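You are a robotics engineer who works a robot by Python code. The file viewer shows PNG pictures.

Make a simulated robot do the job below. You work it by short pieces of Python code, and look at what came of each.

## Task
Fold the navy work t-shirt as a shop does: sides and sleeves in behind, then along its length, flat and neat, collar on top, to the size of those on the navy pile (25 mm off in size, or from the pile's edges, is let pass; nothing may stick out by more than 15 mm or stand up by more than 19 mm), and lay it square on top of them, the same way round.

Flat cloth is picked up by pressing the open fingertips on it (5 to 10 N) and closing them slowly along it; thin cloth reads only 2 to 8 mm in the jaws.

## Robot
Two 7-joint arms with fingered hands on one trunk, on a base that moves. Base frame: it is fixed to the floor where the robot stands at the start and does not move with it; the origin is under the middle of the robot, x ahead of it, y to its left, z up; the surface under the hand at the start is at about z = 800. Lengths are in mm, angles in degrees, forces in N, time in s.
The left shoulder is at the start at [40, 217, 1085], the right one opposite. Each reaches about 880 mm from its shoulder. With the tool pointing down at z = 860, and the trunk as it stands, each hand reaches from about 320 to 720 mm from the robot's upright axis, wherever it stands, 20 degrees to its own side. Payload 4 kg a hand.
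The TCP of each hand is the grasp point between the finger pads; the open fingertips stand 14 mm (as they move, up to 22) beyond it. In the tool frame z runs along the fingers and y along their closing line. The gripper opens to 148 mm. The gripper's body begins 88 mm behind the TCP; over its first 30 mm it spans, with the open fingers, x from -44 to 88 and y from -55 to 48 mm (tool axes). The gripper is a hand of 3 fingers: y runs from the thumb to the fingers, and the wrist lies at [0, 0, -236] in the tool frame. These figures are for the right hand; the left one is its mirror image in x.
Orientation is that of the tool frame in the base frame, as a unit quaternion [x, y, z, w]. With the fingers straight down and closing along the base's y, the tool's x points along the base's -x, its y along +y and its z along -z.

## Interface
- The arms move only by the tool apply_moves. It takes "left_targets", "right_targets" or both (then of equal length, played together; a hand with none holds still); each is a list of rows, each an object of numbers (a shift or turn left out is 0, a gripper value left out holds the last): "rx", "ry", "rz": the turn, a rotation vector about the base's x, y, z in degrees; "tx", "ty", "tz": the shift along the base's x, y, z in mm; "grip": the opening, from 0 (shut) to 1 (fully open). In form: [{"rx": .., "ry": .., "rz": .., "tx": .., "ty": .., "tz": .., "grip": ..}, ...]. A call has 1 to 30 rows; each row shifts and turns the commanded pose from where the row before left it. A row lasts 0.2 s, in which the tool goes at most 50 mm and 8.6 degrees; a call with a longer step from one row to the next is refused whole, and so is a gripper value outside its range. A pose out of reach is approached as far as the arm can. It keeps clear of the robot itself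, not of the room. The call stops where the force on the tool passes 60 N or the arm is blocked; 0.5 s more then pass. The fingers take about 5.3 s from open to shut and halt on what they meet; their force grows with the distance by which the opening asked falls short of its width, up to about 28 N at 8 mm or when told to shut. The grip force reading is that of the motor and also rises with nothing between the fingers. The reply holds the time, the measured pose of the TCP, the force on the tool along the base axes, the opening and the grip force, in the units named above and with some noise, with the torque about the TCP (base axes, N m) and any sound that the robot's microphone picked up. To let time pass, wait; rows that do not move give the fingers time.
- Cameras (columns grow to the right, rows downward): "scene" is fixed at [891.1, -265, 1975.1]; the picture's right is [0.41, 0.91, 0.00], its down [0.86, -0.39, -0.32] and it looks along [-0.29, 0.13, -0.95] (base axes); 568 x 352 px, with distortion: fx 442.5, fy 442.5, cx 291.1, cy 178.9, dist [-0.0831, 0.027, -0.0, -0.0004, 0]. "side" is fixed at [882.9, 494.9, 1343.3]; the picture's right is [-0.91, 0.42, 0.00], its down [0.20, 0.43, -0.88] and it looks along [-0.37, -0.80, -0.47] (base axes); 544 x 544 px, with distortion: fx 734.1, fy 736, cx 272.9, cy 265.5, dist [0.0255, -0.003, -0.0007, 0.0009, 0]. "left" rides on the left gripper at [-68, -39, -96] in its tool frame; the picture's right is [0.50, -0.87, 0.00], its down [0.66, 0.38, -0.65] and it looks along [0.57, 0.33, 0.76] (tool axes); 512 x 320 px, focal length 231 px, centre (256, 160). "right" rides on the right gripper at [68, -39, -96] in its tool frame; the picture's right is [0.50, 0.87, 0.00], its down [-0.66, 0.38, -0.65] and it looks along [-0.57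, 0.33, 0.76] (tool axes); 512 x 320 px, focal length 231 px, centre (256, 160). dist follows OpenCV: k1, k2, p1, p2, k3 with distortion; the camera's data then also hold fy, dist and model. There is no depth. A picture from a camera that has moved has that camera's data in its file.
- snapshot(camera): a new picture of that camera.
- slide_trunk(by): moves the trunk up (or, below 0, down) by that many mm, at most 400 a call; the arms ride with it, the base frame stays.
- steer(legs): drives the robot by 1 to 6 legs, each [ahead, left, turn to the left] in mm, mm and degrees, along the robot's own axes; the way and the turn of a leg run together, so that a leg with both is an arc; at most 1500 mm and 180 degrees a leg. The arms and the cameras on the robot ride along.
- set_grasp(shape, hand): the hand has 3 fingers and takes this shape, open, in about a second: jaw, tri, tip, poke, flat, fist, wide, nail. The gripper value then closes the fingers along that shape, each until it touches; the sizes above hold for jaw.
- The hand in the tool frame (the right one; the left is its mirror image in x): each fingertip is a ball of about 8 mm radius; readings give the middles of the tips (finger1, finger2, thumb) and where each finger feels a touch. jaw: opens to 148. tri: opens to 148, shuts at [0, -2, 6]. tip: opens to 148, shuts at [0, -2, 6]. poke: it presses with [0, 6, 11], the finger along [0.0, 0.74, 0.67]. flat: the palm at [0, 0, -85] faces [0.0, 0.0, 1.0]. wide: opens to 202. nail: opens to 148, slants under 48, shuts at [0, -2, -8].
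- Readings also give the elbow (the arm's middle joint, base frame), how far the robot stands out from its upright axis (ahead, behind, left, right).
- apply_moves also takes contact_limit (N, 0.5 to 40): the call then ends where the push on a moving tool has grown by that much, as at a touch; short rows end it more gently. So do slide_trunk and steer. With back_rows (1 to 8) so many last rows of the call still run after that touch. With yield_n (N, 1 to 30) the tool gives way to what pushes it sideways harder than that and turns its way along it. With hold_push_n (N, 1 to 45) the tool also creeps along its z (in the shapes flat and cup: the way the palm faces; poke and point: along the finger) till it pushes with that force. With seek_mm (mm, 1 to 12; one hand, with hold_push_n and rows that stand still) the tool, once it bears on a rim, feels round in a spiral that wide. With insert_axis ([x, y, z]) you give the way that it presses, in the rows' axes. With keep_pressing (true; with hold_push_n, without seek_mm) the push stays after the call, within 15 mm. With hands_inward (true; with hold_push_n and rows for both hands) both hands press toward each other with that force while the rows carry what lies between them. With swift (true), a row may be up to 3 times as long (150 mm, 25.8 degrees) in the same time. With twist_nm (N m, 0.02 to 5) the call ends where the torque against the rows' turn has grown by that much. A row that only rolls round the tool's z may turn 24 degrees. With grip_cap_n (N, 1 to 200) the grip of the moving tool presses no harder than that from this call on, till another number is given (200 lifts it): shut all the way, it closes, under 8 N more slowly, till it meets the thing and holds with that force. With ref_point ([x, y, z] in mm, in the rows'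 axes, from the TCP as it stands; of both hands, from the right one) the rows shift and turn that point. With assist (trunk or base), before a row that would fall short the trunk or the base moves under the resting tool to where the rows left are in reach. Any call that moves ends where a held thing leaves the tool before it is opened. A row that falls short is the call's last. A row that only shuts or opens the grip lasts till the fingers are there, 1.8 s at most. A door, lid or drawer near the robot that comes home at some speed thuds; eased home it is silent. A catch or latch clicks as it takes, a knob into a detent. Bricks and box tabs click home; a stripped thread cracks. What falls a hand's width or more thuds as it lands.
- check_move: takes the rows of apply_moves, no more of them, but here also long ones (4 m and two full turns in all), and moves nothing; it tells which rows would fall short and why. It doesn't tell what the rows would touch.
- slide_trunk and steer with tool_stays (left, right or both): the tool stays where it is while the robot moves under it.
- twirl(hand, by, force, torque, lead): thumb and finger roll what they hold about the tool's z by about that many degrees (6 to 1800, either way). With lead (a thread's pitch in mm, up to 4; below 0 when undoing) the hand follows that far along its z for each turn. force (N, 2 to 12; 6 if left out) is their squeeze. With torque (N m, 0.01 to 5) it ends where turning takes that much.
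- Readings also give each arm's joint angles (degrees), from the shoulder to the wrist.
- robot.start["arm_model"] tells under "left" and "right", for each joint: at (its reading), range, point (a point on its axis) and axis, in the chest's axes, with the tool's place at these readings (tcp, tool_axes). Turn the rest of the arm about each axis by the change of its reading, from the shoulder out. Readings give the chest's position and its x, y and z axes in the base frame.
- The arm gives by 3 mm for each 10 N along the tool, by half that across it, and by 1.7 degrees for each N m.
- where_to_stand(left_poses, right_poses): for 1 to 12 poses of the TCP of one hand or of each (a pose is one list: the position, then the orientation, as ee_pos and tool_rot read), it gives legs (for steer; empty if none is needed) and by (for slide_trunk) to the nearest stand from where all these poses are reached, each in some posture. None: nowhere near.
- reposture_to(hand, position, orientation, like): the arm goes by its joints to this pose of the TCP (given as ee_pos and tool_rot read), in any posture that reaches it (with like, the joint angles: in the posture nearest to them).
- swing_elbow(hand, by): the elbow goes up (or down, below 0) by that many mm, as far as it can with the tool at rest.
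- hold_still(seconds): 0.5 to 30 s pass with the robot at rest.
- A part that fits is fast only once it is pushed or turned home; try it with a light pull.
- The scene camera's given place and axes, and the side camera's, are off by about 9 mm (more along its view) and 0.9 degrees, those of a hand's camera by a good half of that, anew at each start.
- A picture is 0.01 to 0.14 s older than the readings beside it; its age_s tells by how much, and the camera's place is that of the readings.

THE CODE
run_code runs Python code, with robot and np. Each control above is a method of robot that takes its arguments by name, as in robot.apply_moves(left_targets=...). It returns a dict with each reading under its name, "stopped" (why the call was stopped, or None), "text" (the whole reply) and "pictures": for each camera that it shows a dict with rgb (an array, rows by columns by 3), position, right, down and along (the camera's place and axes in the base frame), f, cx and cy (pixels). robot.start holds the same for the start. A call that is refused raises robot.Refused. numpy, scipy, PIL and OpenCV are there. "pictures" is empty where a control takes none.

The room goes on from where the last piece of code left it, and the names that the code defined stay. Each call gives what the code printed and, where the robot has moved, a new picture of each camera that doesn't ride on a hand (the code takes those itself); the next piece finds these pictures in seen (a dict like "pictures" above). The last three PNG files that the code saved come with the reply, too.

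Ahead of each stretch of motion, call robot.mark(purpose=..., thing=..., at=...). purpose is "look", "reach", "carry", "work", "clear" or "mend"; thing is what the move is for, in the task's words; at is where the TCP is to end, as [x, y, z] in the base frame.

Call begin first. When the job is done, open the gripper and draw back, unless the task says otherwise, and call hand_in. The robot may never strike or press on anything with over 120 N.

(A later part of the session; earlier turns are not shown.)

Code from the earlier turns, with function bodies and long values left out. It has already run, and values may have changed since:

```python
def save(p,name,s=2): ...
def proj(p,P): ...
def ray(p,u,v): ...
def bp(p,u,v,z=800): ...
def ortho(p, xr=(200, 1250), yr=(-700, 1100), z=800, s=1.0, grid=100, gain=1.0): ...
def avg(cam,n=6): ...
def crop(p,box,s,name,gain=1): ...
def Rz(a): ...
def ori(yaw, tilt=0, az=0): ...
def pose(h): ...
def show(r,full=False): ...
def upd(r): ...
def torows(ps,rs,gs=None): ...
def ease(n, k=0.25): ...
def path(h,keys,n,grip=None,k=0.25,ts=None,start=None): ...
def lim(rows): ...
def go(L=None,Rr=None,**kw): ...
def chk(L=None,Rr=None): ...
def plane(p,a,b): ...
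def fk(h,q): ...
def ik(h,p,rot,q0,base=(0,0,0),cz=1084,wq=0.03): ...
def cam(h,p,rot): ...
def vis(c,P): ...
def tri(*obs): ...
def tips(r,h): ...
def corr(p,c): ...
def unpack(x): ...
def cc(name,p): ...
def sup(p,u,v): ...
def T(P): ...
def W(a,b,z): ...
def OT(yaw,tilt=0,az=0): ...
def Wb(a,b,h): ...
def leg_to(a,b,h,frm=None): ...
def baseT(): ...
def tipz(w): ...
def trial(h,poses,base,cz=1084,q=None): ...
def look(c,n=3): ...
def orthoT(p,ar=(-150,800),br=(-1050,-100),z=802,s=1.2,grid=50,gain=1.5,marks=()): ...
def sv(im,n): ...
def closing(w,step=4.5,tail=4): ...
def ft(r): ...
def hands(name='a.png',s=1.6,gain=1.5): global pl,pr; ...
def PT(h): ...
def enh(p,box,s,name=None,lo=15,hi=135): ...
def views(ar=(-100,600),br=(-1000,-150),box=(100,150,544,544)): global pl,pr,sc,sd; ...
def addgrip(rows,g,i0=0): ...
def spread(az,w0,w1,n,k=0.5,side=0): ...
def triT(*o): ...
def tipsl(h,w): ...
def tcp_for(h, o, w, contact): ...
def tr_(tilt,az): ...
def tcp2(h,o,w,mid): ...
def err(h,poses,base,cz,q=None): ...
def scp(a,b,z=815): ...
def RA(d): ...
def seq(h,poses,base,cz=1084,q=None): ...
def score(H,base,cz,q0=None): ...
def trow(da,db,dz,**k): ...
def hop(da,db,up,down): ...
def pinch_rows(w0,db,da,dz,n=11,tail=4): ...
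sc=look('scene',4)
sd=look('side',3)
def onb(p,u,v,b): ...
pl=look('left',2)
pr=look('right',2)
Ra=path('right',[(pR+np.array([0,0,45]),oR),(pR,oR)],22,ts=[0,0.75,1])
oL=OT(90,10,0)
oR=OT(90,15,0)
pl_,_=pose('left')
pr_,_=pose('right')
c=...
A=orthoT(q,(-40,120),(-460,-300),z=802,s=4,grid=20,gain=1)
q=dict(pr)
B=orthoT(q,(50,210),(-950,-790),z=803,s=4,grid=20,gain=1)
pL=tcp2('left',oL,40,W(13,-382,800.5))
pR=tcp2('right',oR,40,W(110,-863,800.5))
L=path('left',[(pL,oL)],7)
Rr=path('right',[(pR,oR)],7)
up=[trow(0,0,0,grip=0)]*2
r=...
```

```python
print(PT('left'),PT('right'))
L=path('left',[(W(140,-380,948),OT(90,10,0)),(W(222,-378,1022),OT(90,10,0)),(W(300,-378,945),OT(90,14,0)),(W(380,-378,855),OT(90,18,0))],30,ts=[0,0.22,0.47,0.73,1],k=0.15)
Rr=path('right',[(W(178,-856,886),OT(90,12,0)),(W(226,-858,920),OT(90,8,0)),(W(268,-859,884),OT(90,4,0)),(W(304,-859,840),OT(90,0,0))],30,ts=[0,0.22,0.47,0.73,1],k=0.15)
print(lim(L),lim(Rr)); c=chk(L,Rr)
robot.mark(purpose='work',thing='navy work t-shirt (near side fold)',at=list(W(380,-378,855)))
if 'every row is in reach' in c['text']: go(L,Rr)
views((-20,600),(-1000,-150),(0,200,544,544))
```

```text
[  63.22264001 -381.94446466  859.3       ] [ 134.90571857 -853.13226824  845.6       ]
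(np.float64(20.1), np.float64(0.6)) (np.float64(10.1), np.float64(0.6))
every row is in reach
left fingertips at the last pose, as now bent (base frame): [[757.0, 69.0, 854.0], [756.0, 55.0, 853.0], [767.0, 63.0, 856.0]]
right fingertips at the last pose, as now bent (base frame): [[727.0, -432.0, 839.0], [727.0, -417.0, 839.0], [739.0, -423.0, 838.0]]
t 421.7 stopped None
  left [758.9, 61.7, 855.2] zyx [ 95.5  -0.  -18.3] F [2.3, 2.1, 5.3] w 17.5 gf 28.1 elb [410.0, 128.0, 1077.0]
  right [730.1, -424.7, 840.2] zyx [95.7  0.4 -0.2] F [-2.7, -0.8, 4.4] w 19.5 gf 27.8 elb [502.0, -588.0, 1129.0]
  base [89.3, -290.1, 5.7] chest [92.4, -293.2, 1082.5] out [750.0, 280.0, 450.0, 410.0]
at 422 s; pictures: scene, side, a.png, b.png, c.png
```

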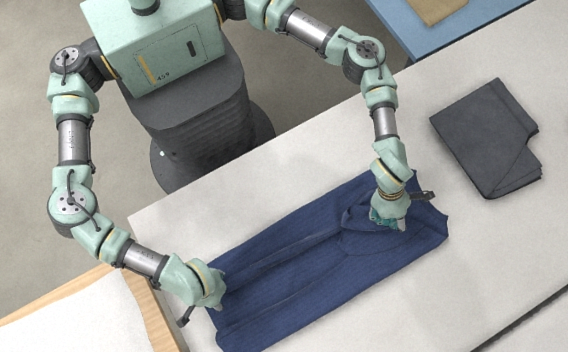

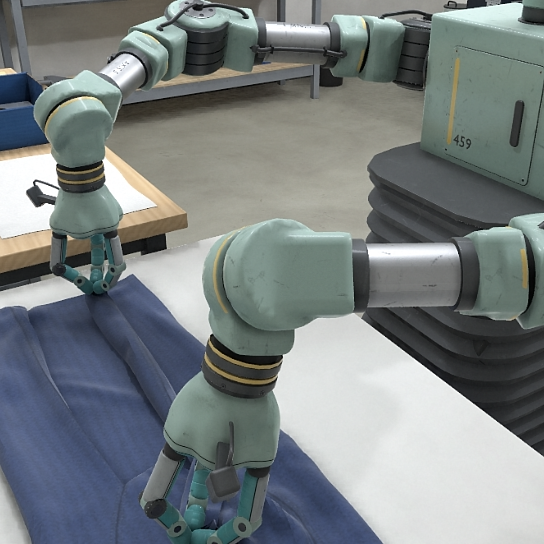

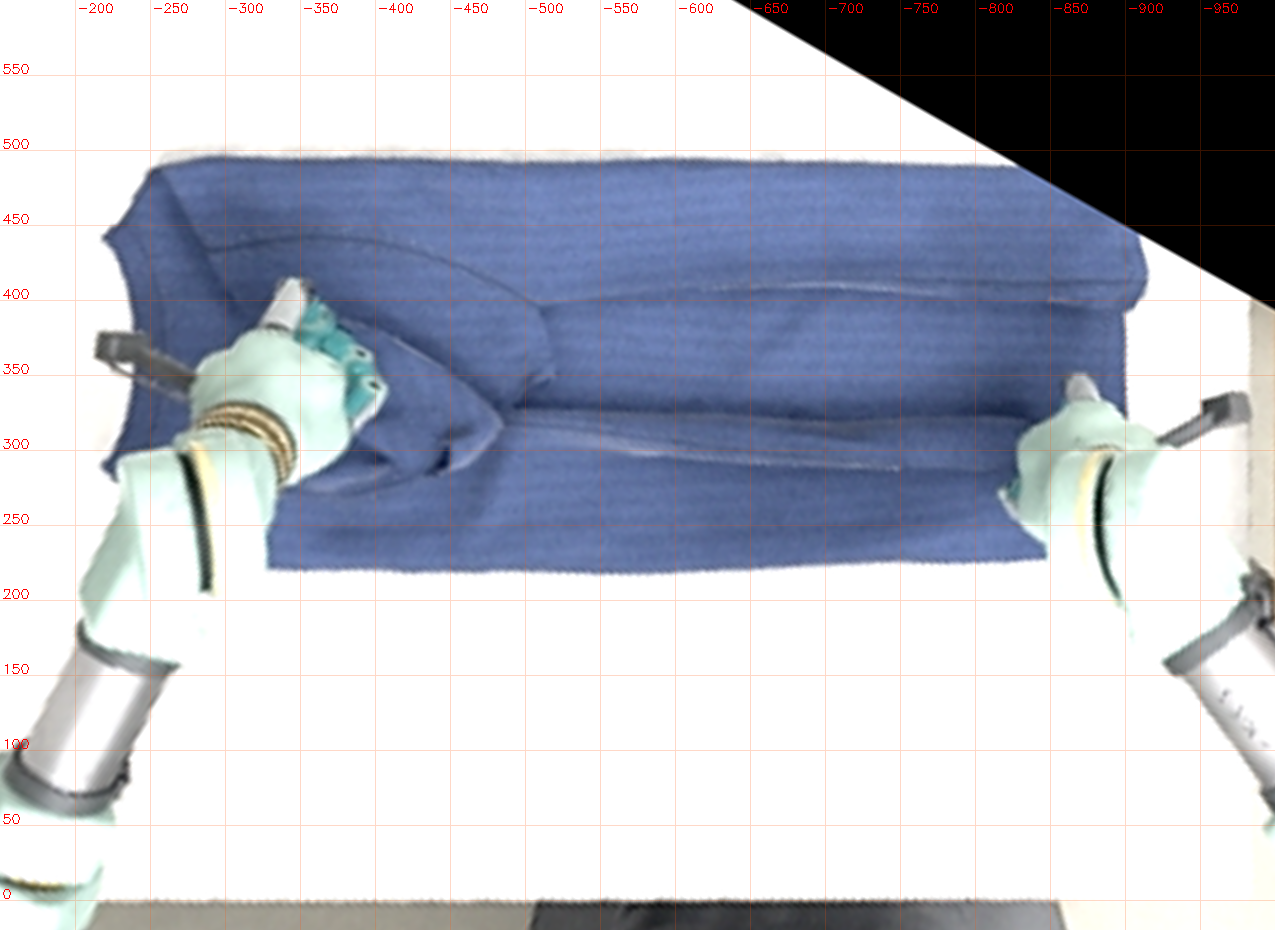

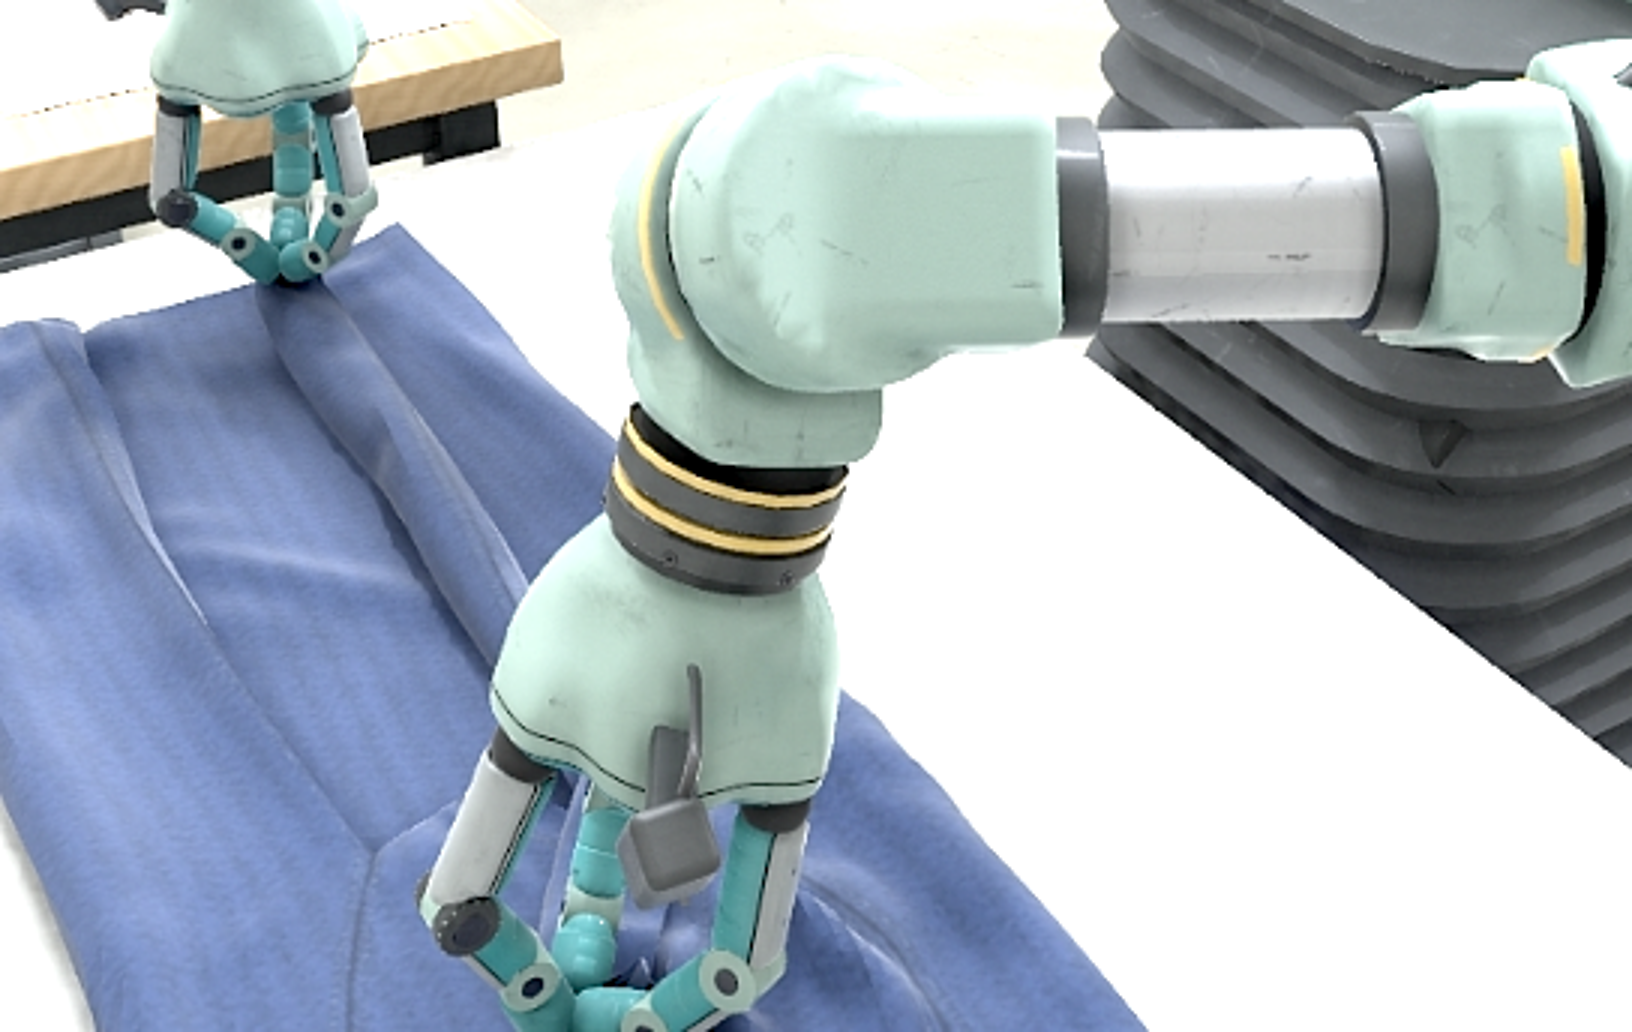

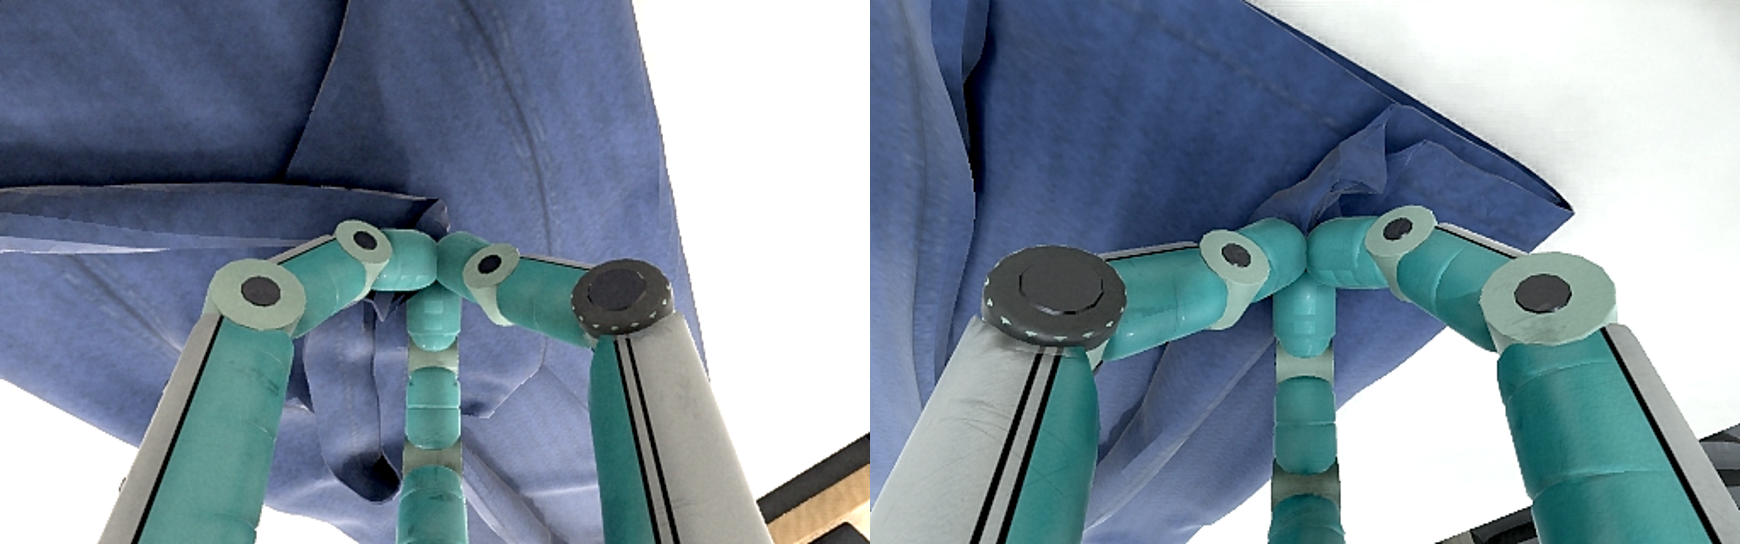

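```python
L=path('left',[(W(414,-378,828),OT(90,20,0))],6)
Rr=path('right',[(W(322,-860,823),OT(90,2,0))],6)
L+=[trow(1,0,0,grip=24/148),trow(2,0,-1,grip=30/148),trow(6,0,-1,grip=30/148),trow(10,0,0),trow(10,0,1),trow(8,0,6),trow(2,0,18),trow(-10,0,22),trow(-16,0,14),trow(-12,0,5)]
Rr+=[trow(1,-2,0,grip=26/148),trow(2,-3,-1,grip=32/148),trow(5,-3,-1,grip=32/148),trow(9,-1,0),trow(9,0,1),trow(6,0,6),trow(2,0,18),trow(-2,10,22),trow(-4,16,14),trow(-4,12,5)]
print(lim(L),lim(Rr)); c=chk(L,Rr)
robot.mark(purpose='clear',thing='navy work t-shirt (near side fold)',at=list(W(415,-378,892)))
if 'every row is in reach' in c['text']: go(L,Rr)
views((-20,600),(-1000,-150),(0,200,544,544))
```

```text
(np.float64(24.2), np.float64(0.3)) (np.float64(24.2), np.float64(0.4))
left hand would fall short: row 11, 12 (row 11: the arm is stretched; short by 4.0 mm and 0.0 degrees; another posture of the arm reaches the last pose; with assist the robot looks for a place from which the rows are in reach)
left fingertips at the last pose, as now bent (base frame): [[790.0, 72.0, 891.0], [789.0, 58.0, 890.0], [801.0, 66.0, 893.0]]
right fingertips at the last pose, as now bent (base frame): [[766.0, -400.0, 885.0], [765.0, -385.0, 885.0], [778.0, -391.0, 885.0]]
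at 422 s; pictures: scene, side, a.png, b.png, c.png
```

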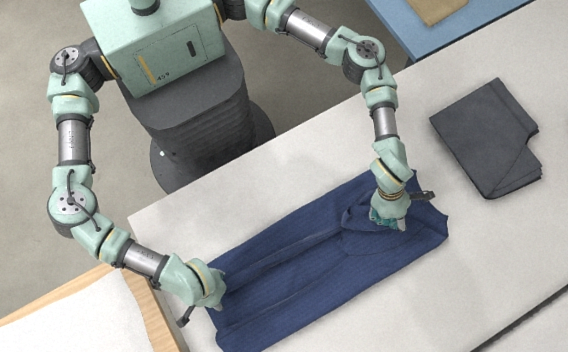

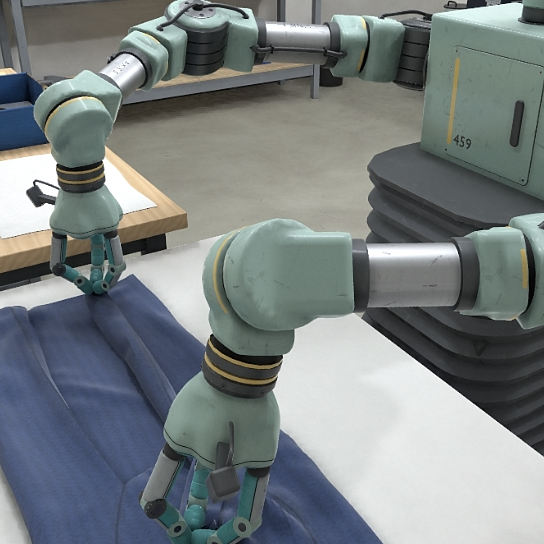

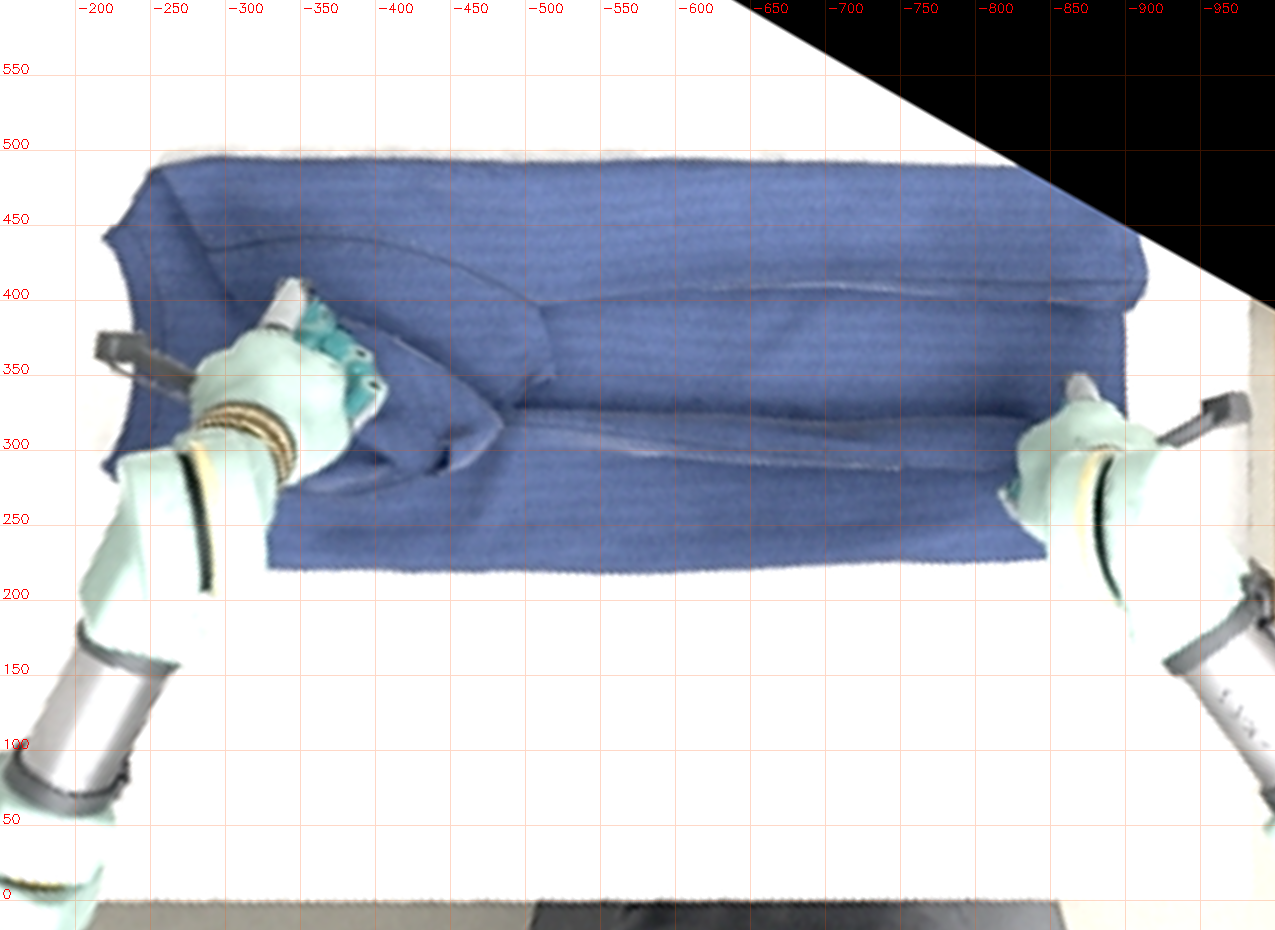

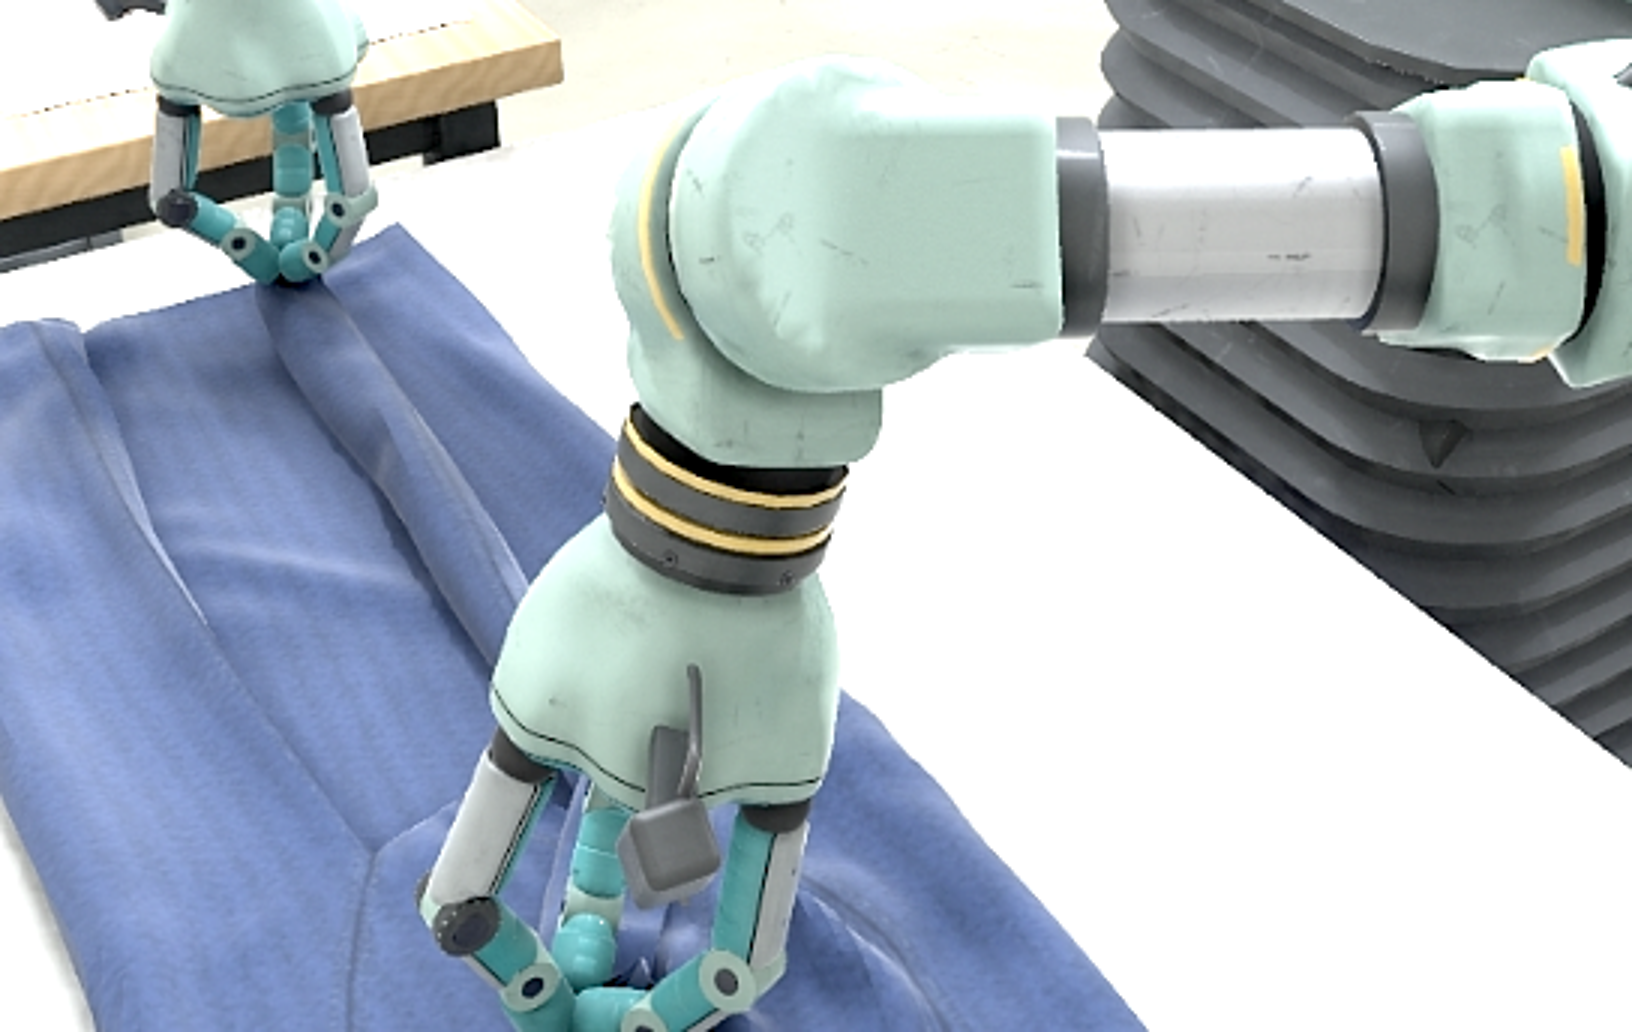

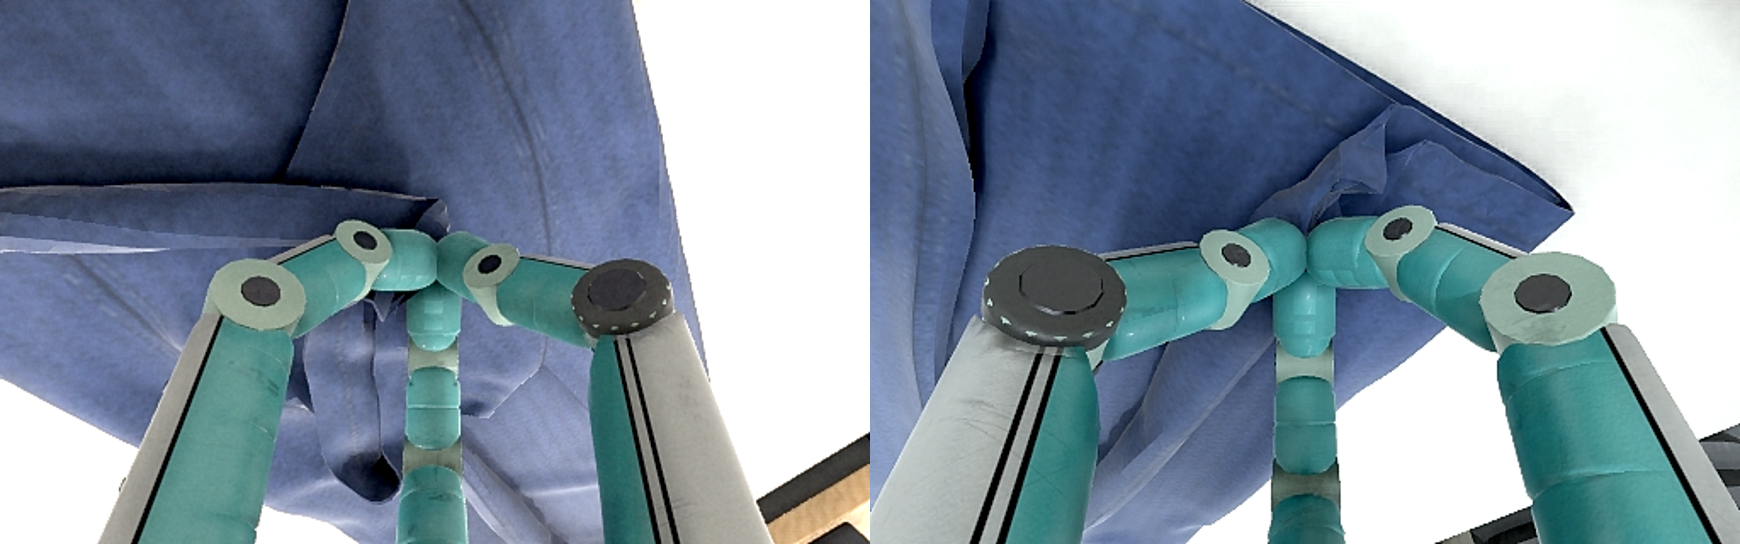

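```python
def v2(ar=(150,560),br=(-1000,-150),box=(0,250,400,544),s=1.2,hand=True):
    global sc,sd,pl,pr
    sc=look('scene',6);sd=look('side',4);pl=look('left',2);pr=look('right',2)
    q=dict(sc);q['rgb']=(np.clip((sc['rgb']-15.)/150,0,1)**0.8*255).astype(np.uint8)
    sv(orthoT(q,ar,br,s=s,gain=1,z=808),'a.png')
    if box: enh(sd,box,2.2,'b.png',hi=160)
    if hand: sv(np.hstack([enh(pl,(0,0,512,320),1.3,hi=170),enh(pr,(0,0,512,320),1.3,lo=30,hi=210)]),'c.png')
L=path('left',[(W(414,-378,829),OT(90,26,0))],6)
Rr=path('right',[(W(322,-860,823),OT(90,2,0))],6)
L+=[trow(1,0,0,grip=24/148),trow(2,0,-1,grip=30/148),trow(6,0,0,grip=30/148),trow(10,0,0),trow(10,0,1),trow(8,0,6),trow(2,0,18),trow(-10,0,22),trow(-16,0,14),trow(-12,0,5)]
Rr+=[trow(1,-2,0,grip=26/148),trow(2,-3,-1,grip=32/148),trow(5,-3,-1,grip=32/148),trow(9,-1,0),trow(9,0,1),trow(6,0,6),trow(2,0,18),trow(-2,10,22),trow(-4,16,14),trow(-4,12,5)]
c=chk(L,Rr)
robot.mark(purpose='clear',thing='navy work t-shirt (near side fold)',at=list(W(415,-378,892)))
if 'every row is in reach' in c['text']:
    go(L,Rr); v2()
```

```text
every row is in reach
left fingertips at the last pose, as now bent (base frame): [[790.0, 72.0, 892.0], [790.0, 58.0, 891.0], [801.0, 66.0, 896.0]]
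right fingertips at the last pose, as now bent (base frame): [[766.0, -400.0, 885.0], [765.0, -385.0, 885.0], [778.0, -391.0, 885.0]]
t 426.4 stopped None
  left [792.5, 65.4, 893.9] zyx [ 95.4  -0.1 -25.9] F [1.5, 1.8, 5.3] w 30.0 gf 0.1 elb [414.0, 122.0, 1090.0]
  right [768.0, -391.4, 886.5] zyx [95.4 -0.1 -1.9] F [-2.1, -1.1, 4.6] w 31.7 gf 0.1 elb [509.0, -527.0, 1143.0]
  base [89.3, -290.1, 5.7] chest [92.5, -293.0, 1082.5] out [780.0, 280.0, 450.0, 350.0]
at 426 s; pictures: scene, side, a.png, b.png, c.png
```

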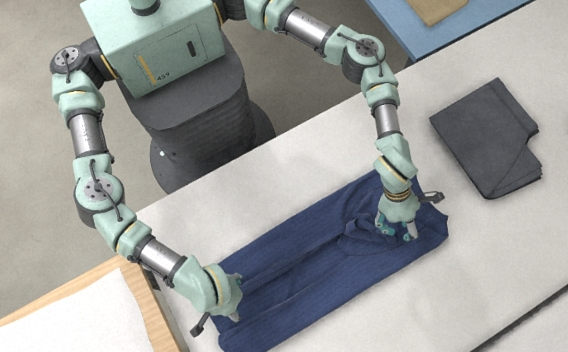

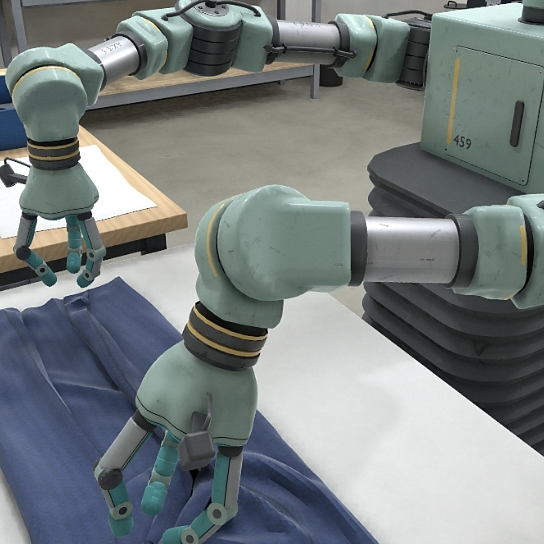

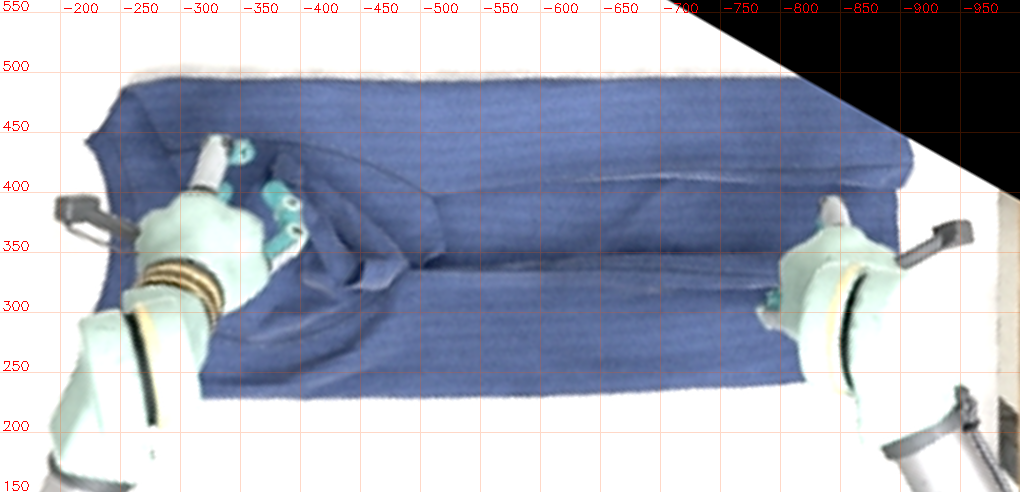

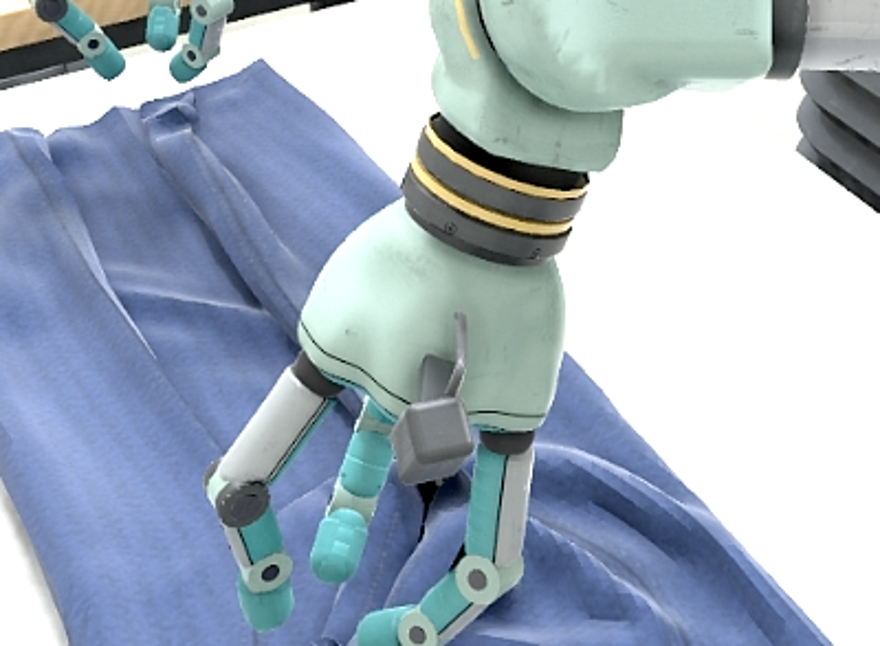

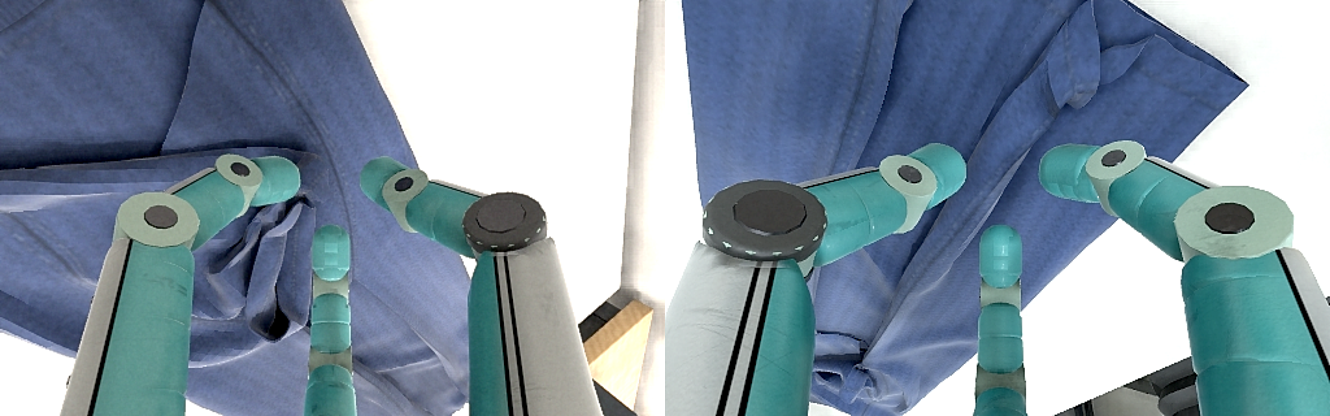

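```python
r=None
oP=OT(10,35,-80); oS=OT(150,28,60)
pP=tcp2('left',oP,14,W(252,-340,845)); pS=tcp2('right',oS,50,W(310,-560,880))
for h,H in (('left',[(tuple(T(pP)),oP)]),('right',[(tuple(T(pS)),oS),((300,-420,830),oS),((420,-490,830),oS),((350,-900,830),oS)])):
    o,q=seq(h,H,tuple(baseT())); print(h,o)
L=path('left',[(pP,oP)],18); addgrip(L,14/148)
Rr=path('right',[(pS,oS)],18); addgrip(Rr,50/148)
print(lim(L),lim(Rr)); c=chk(L,Rr)
robot.mark(purpose='work',thing='navy work t-shirt (smooth the near sleeve)',at=list(pP))
if 'every row is in reach' in c['text']:
    go(L,Rr); v2(ar=(180,520),br=(-680,-180),s=2.2,box=(60,340,400,544))
```

```text
left [(0, [78, 54, -74, 71, -95, 94, -96], [-47, -166, 1044])]
right [(0, [95, 2, -96, 60, -100, 70, -23], [85, -863, 1116]), (4, [85, -20, -90, 33, -109, 69, -26], [52, -725, 1055]), (44, [84, -20, -85, 11, -102, 66, -51], [52, -726, 1055]), (36, [85, 14, -84, 5, -99, 98, -103], [82, -937, 1059])]
(np.float64(11.5), np.float64(5.4)) (np.float64(19.1), np.float64(4.4))
every row is in reach
left fingertips at the last pose, as now bent (base frame): [[645.0, 96.0, 851.0], [606.0, 85.0, 853.0], [633.0, 63.0, 871.0]]
right fingertips at the last pose, as now bent (base frame): [[725.0, -131.0, 890.0], [688.0, -114.0, 890.0], [720.0, -94.0, 907.0]]
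t 431.0 stopped None
  left [626.7, 84.9, 863.3] zyx [ 15.6   0.3 -35.1] F [-2.7, 2.3, 1.5] w 13.5 gf 0.1 elb [307.0, 229.0, 1054.0]
  right [709.8, -115.6, 900.8] zyx [155.7  -0.2 -27.8] F [-4.0, -2.3, 6.3] w 48.8 gf 0.0 elb [509.0, -454.0, 1120.0]
  base [89.3, -290.1, 5.7] chest [91.7, -291.5, 1082.5] out [720.0, 280.0, 570.0, 280.0]
at 431 s; pictures: scene, side, a.png, b.png, c.png
```

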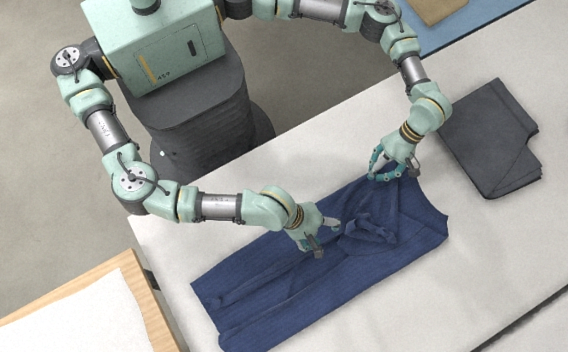

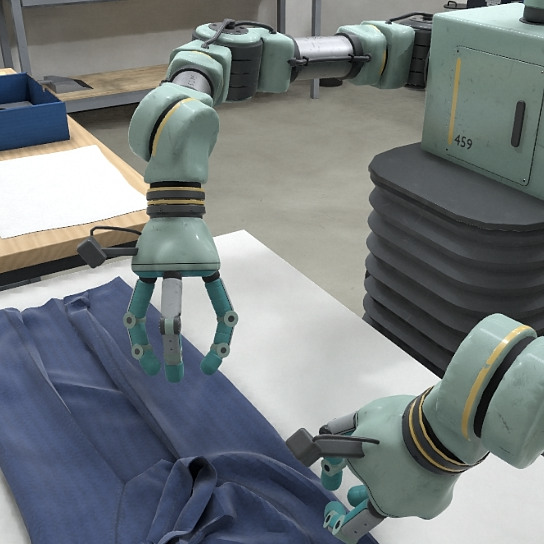

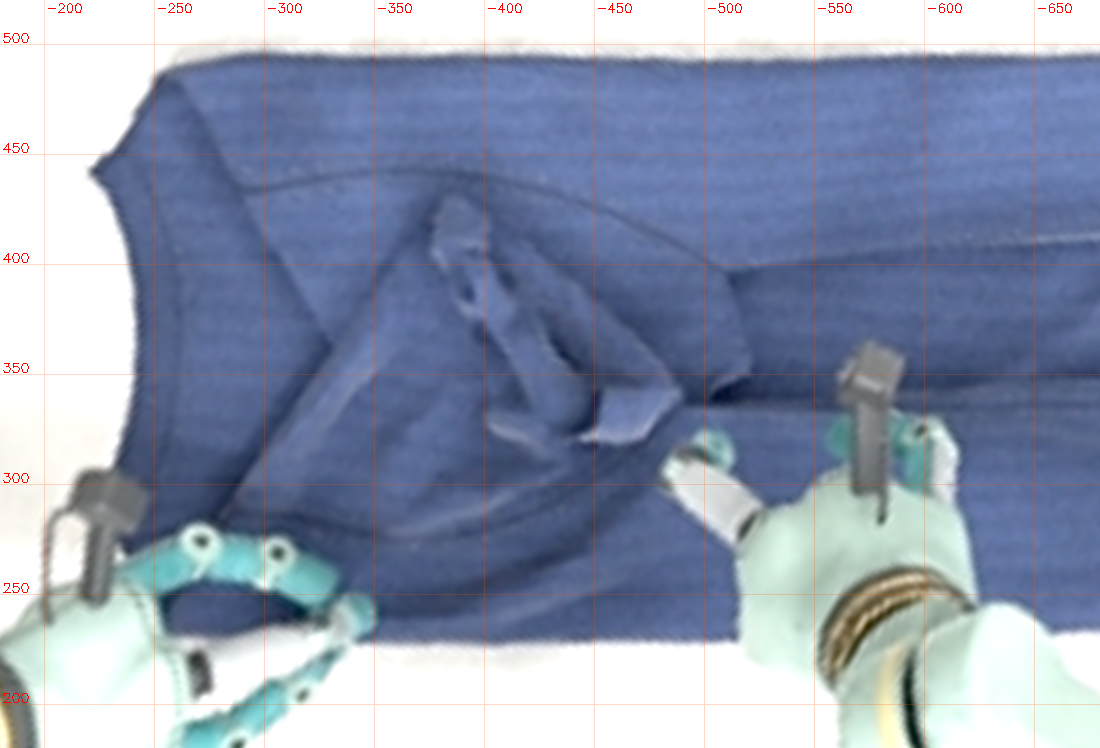

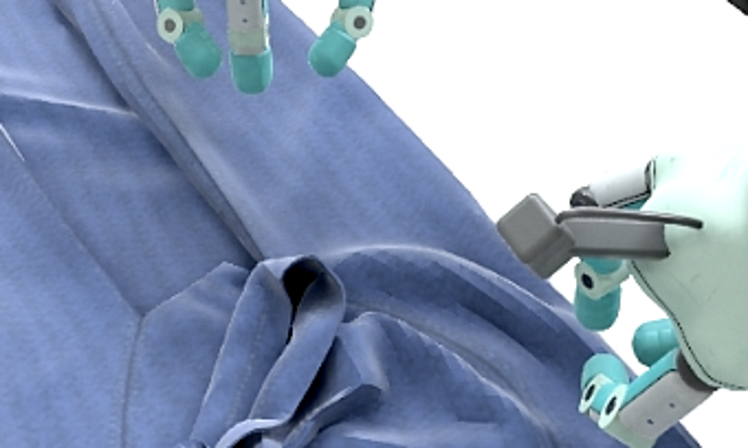

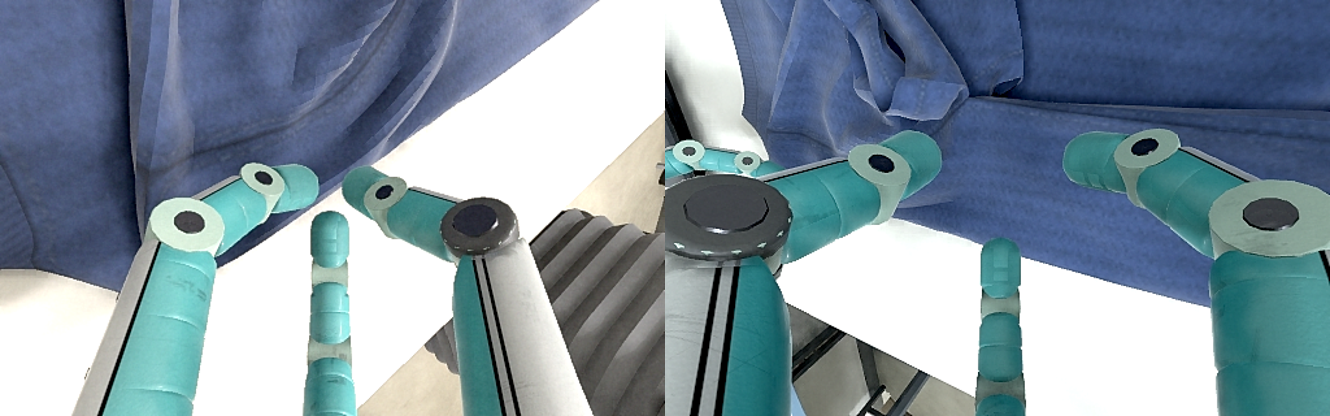

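```python
base=(-287,-548,28)
oP=OT(10,35,-80); oS=OT(90,22,0); w=40
pP=tcp2('left',oP,14,W(250,-288,802.5))
pA=tcp2('right',oS,w,W(292,-392,845)); pB=tcp2('right',oS,w,W(305,-397,809)); pC=tcp2('right',oS,w,W(428,-472,808.5)); pD=tcp2('right',oS,w,W(436,-478,822))
H={'left':[(tuple(PT('left')),oP),(tuple(T(pP)),oP)],'right':[(tuple(PT('right')),pose('right')[1]),(tuple(T(pA)),oS),(tuple(T(pC)),oS),((350,-900,820),OT(20,25,-70))]}
print(score(H,base,1083)[:2])
robot.mark(purpose='work',thing='navy work t-shirt (smooth the near sleeve)',at=list(pC))
r=upd(robot.steer(legs=[leg_to(*base)],tool_stays='both')); print(r['stopped'],baseT(),PT('left'),PT('right'))
L=path('left',[(pP+np.array([0,0,25]),oP),(pP,oP)],16,ts=[0,0.55,1])
Ra=path('right',[(pA+np.array([0,0,25])+W(0,-40,0)-W(0,0,0),oS),(pA,oS),(pB,oS)],16,ts=[0,0.62,0.8,1]); addgrip(Ra,w/148)
Rb=path('right',[(pC,oS)],16,start=(pB,oS),k=0.15)
Rc=path('right',[(pD,oS),(pD+np.array([0,0,50])+W(-25,-25,0)-W(0,0,0),oS)],6,start=(pC,oS))
print(lim(L),lim(Ra),lim(Rb),lim(Rc)); c=chk(L,Ra); c2=chk(None,path('right',[(pB,oS),(pC,oS),(pD,oS)],25))
if 'every row is in reach' in c['text'] and 'every row is in reach' in c2['text']:
    r=go(L,Ra)
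    for h in ('left','right'): print([T(p).round(1) for p in tips(r,h)])
    if r['stopped'] is None:
        if r['left_contact_force'][2]<5.5: r=go([trow(0,0,-1.5),trow(0,0,0)],None)
        r=go(None,Rb+Rc)
v2(ar=(180,520),br=(-680,-180),s=2.0,box=(60,340,400,544))
```

```text
(0, np.float64(15.0))
None [-291.2 -553.2   28.4] [ 251.16961741 -342.20765949  863.4       ] [ 314.20784478 -549.81026519  901.1       ]
(np.float64(10.1), np.float64(0.1)) (np.float64(24.1), np.float64(7.4)) (np.float64(10.1), np.float64(0.0)) (np.float64(17.9), np.float64(0.0))
every row is in reach
left fingertips at the last pose, as now bent (base frame): [[631.0, 143.0, 810.0], [606.0, 136.0, 810.0], [623.0, 122.0, 823.0]]
right fingertips at the last pose, as now bent (base frame): [[685.0, 9.0, 816.0], [680.0, 65.0, 816.0], [728.0, 42.0, 835.0]]
every row is in reach
right fingertips at the last pose, as now bent (base frame): [[824.0, -58.0, 829.0], [818.0, -3.0, 829.0], [866.0, -26.0, 848.0]]
t 441.0 stopped None
  left [620.8, 136.7, 820.9] zyx [ 15.5   0.2 -35.2] F [-4.6, -0.2, 3.6] w 13.9 gf 0.0 elb [302.0, 254.0, 1033.0]
  right [694.9, 38.6, 827.8] zyx [ 96.    0.  -21.9] F [-1.2, -2.0, 4.9] w 39.6 gf 0.0 elb [615.0, -246.0, 1109.0]
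  base [107.0, -177.9, 34.0] chest [111.7, -174.0, 1082.2] out [700.0, 280.0, 320.0, 410.0]
[array([ 263.3, -284.3,  812.6]), array([ 237.1, -290.1,  811.8]), array([ 253.3, -304.6,  824.7])]
[array([ 304.9, -419.9,  816.1]), array([ 303.3, -370.9,  816.8]), array([ 343.1, -394.5,  832.8])]
t 441.5 stopped None
  left [620.7, 136.5, 820.9] zyx [ 15.5   0.2 -35.2] F [-4.5, -0.4, 4.6] w 13.9 gf 0.0 elb [302.0, 254.0, 1033.0]
  right [694.8, 38.8, 827.7] zyx [ 96.    0.  -21.9] F [-0.7, -2.1, 5.1] w 39.6 gf 0.1 elb [615.0, -246.0, 1109.0]
  base [107.0, -177.9, 34.0] chest [111.6, -174.1, 1082.2] out [700.0, 280.0, 320.0, 410.0]
t 446.7 stopped None
  left [621.1, 136.5, 820.8] zyx [ 15.5   0.1 -35.2] F [-4.9, 0.4, 5.5] w 14.5 gf 0.1 elb [302.0, 254.0, 1033.0]
  right [810.9, -57.6, 890.6] zyx [ 95.5  -0.1 -21.9] F [-1.7, -1.7, 3.4] w 39.3 gf 0.1 elb [623.0, -330.0, 1137.0]
  base [107.0, -177.9, 34.0] chest [111.6, -174.6, 1082.2] out [700.0, 280.0, 320.0, 490.0]
at 447 s; pictures: scene, side, a.png, b.png, c.png
```

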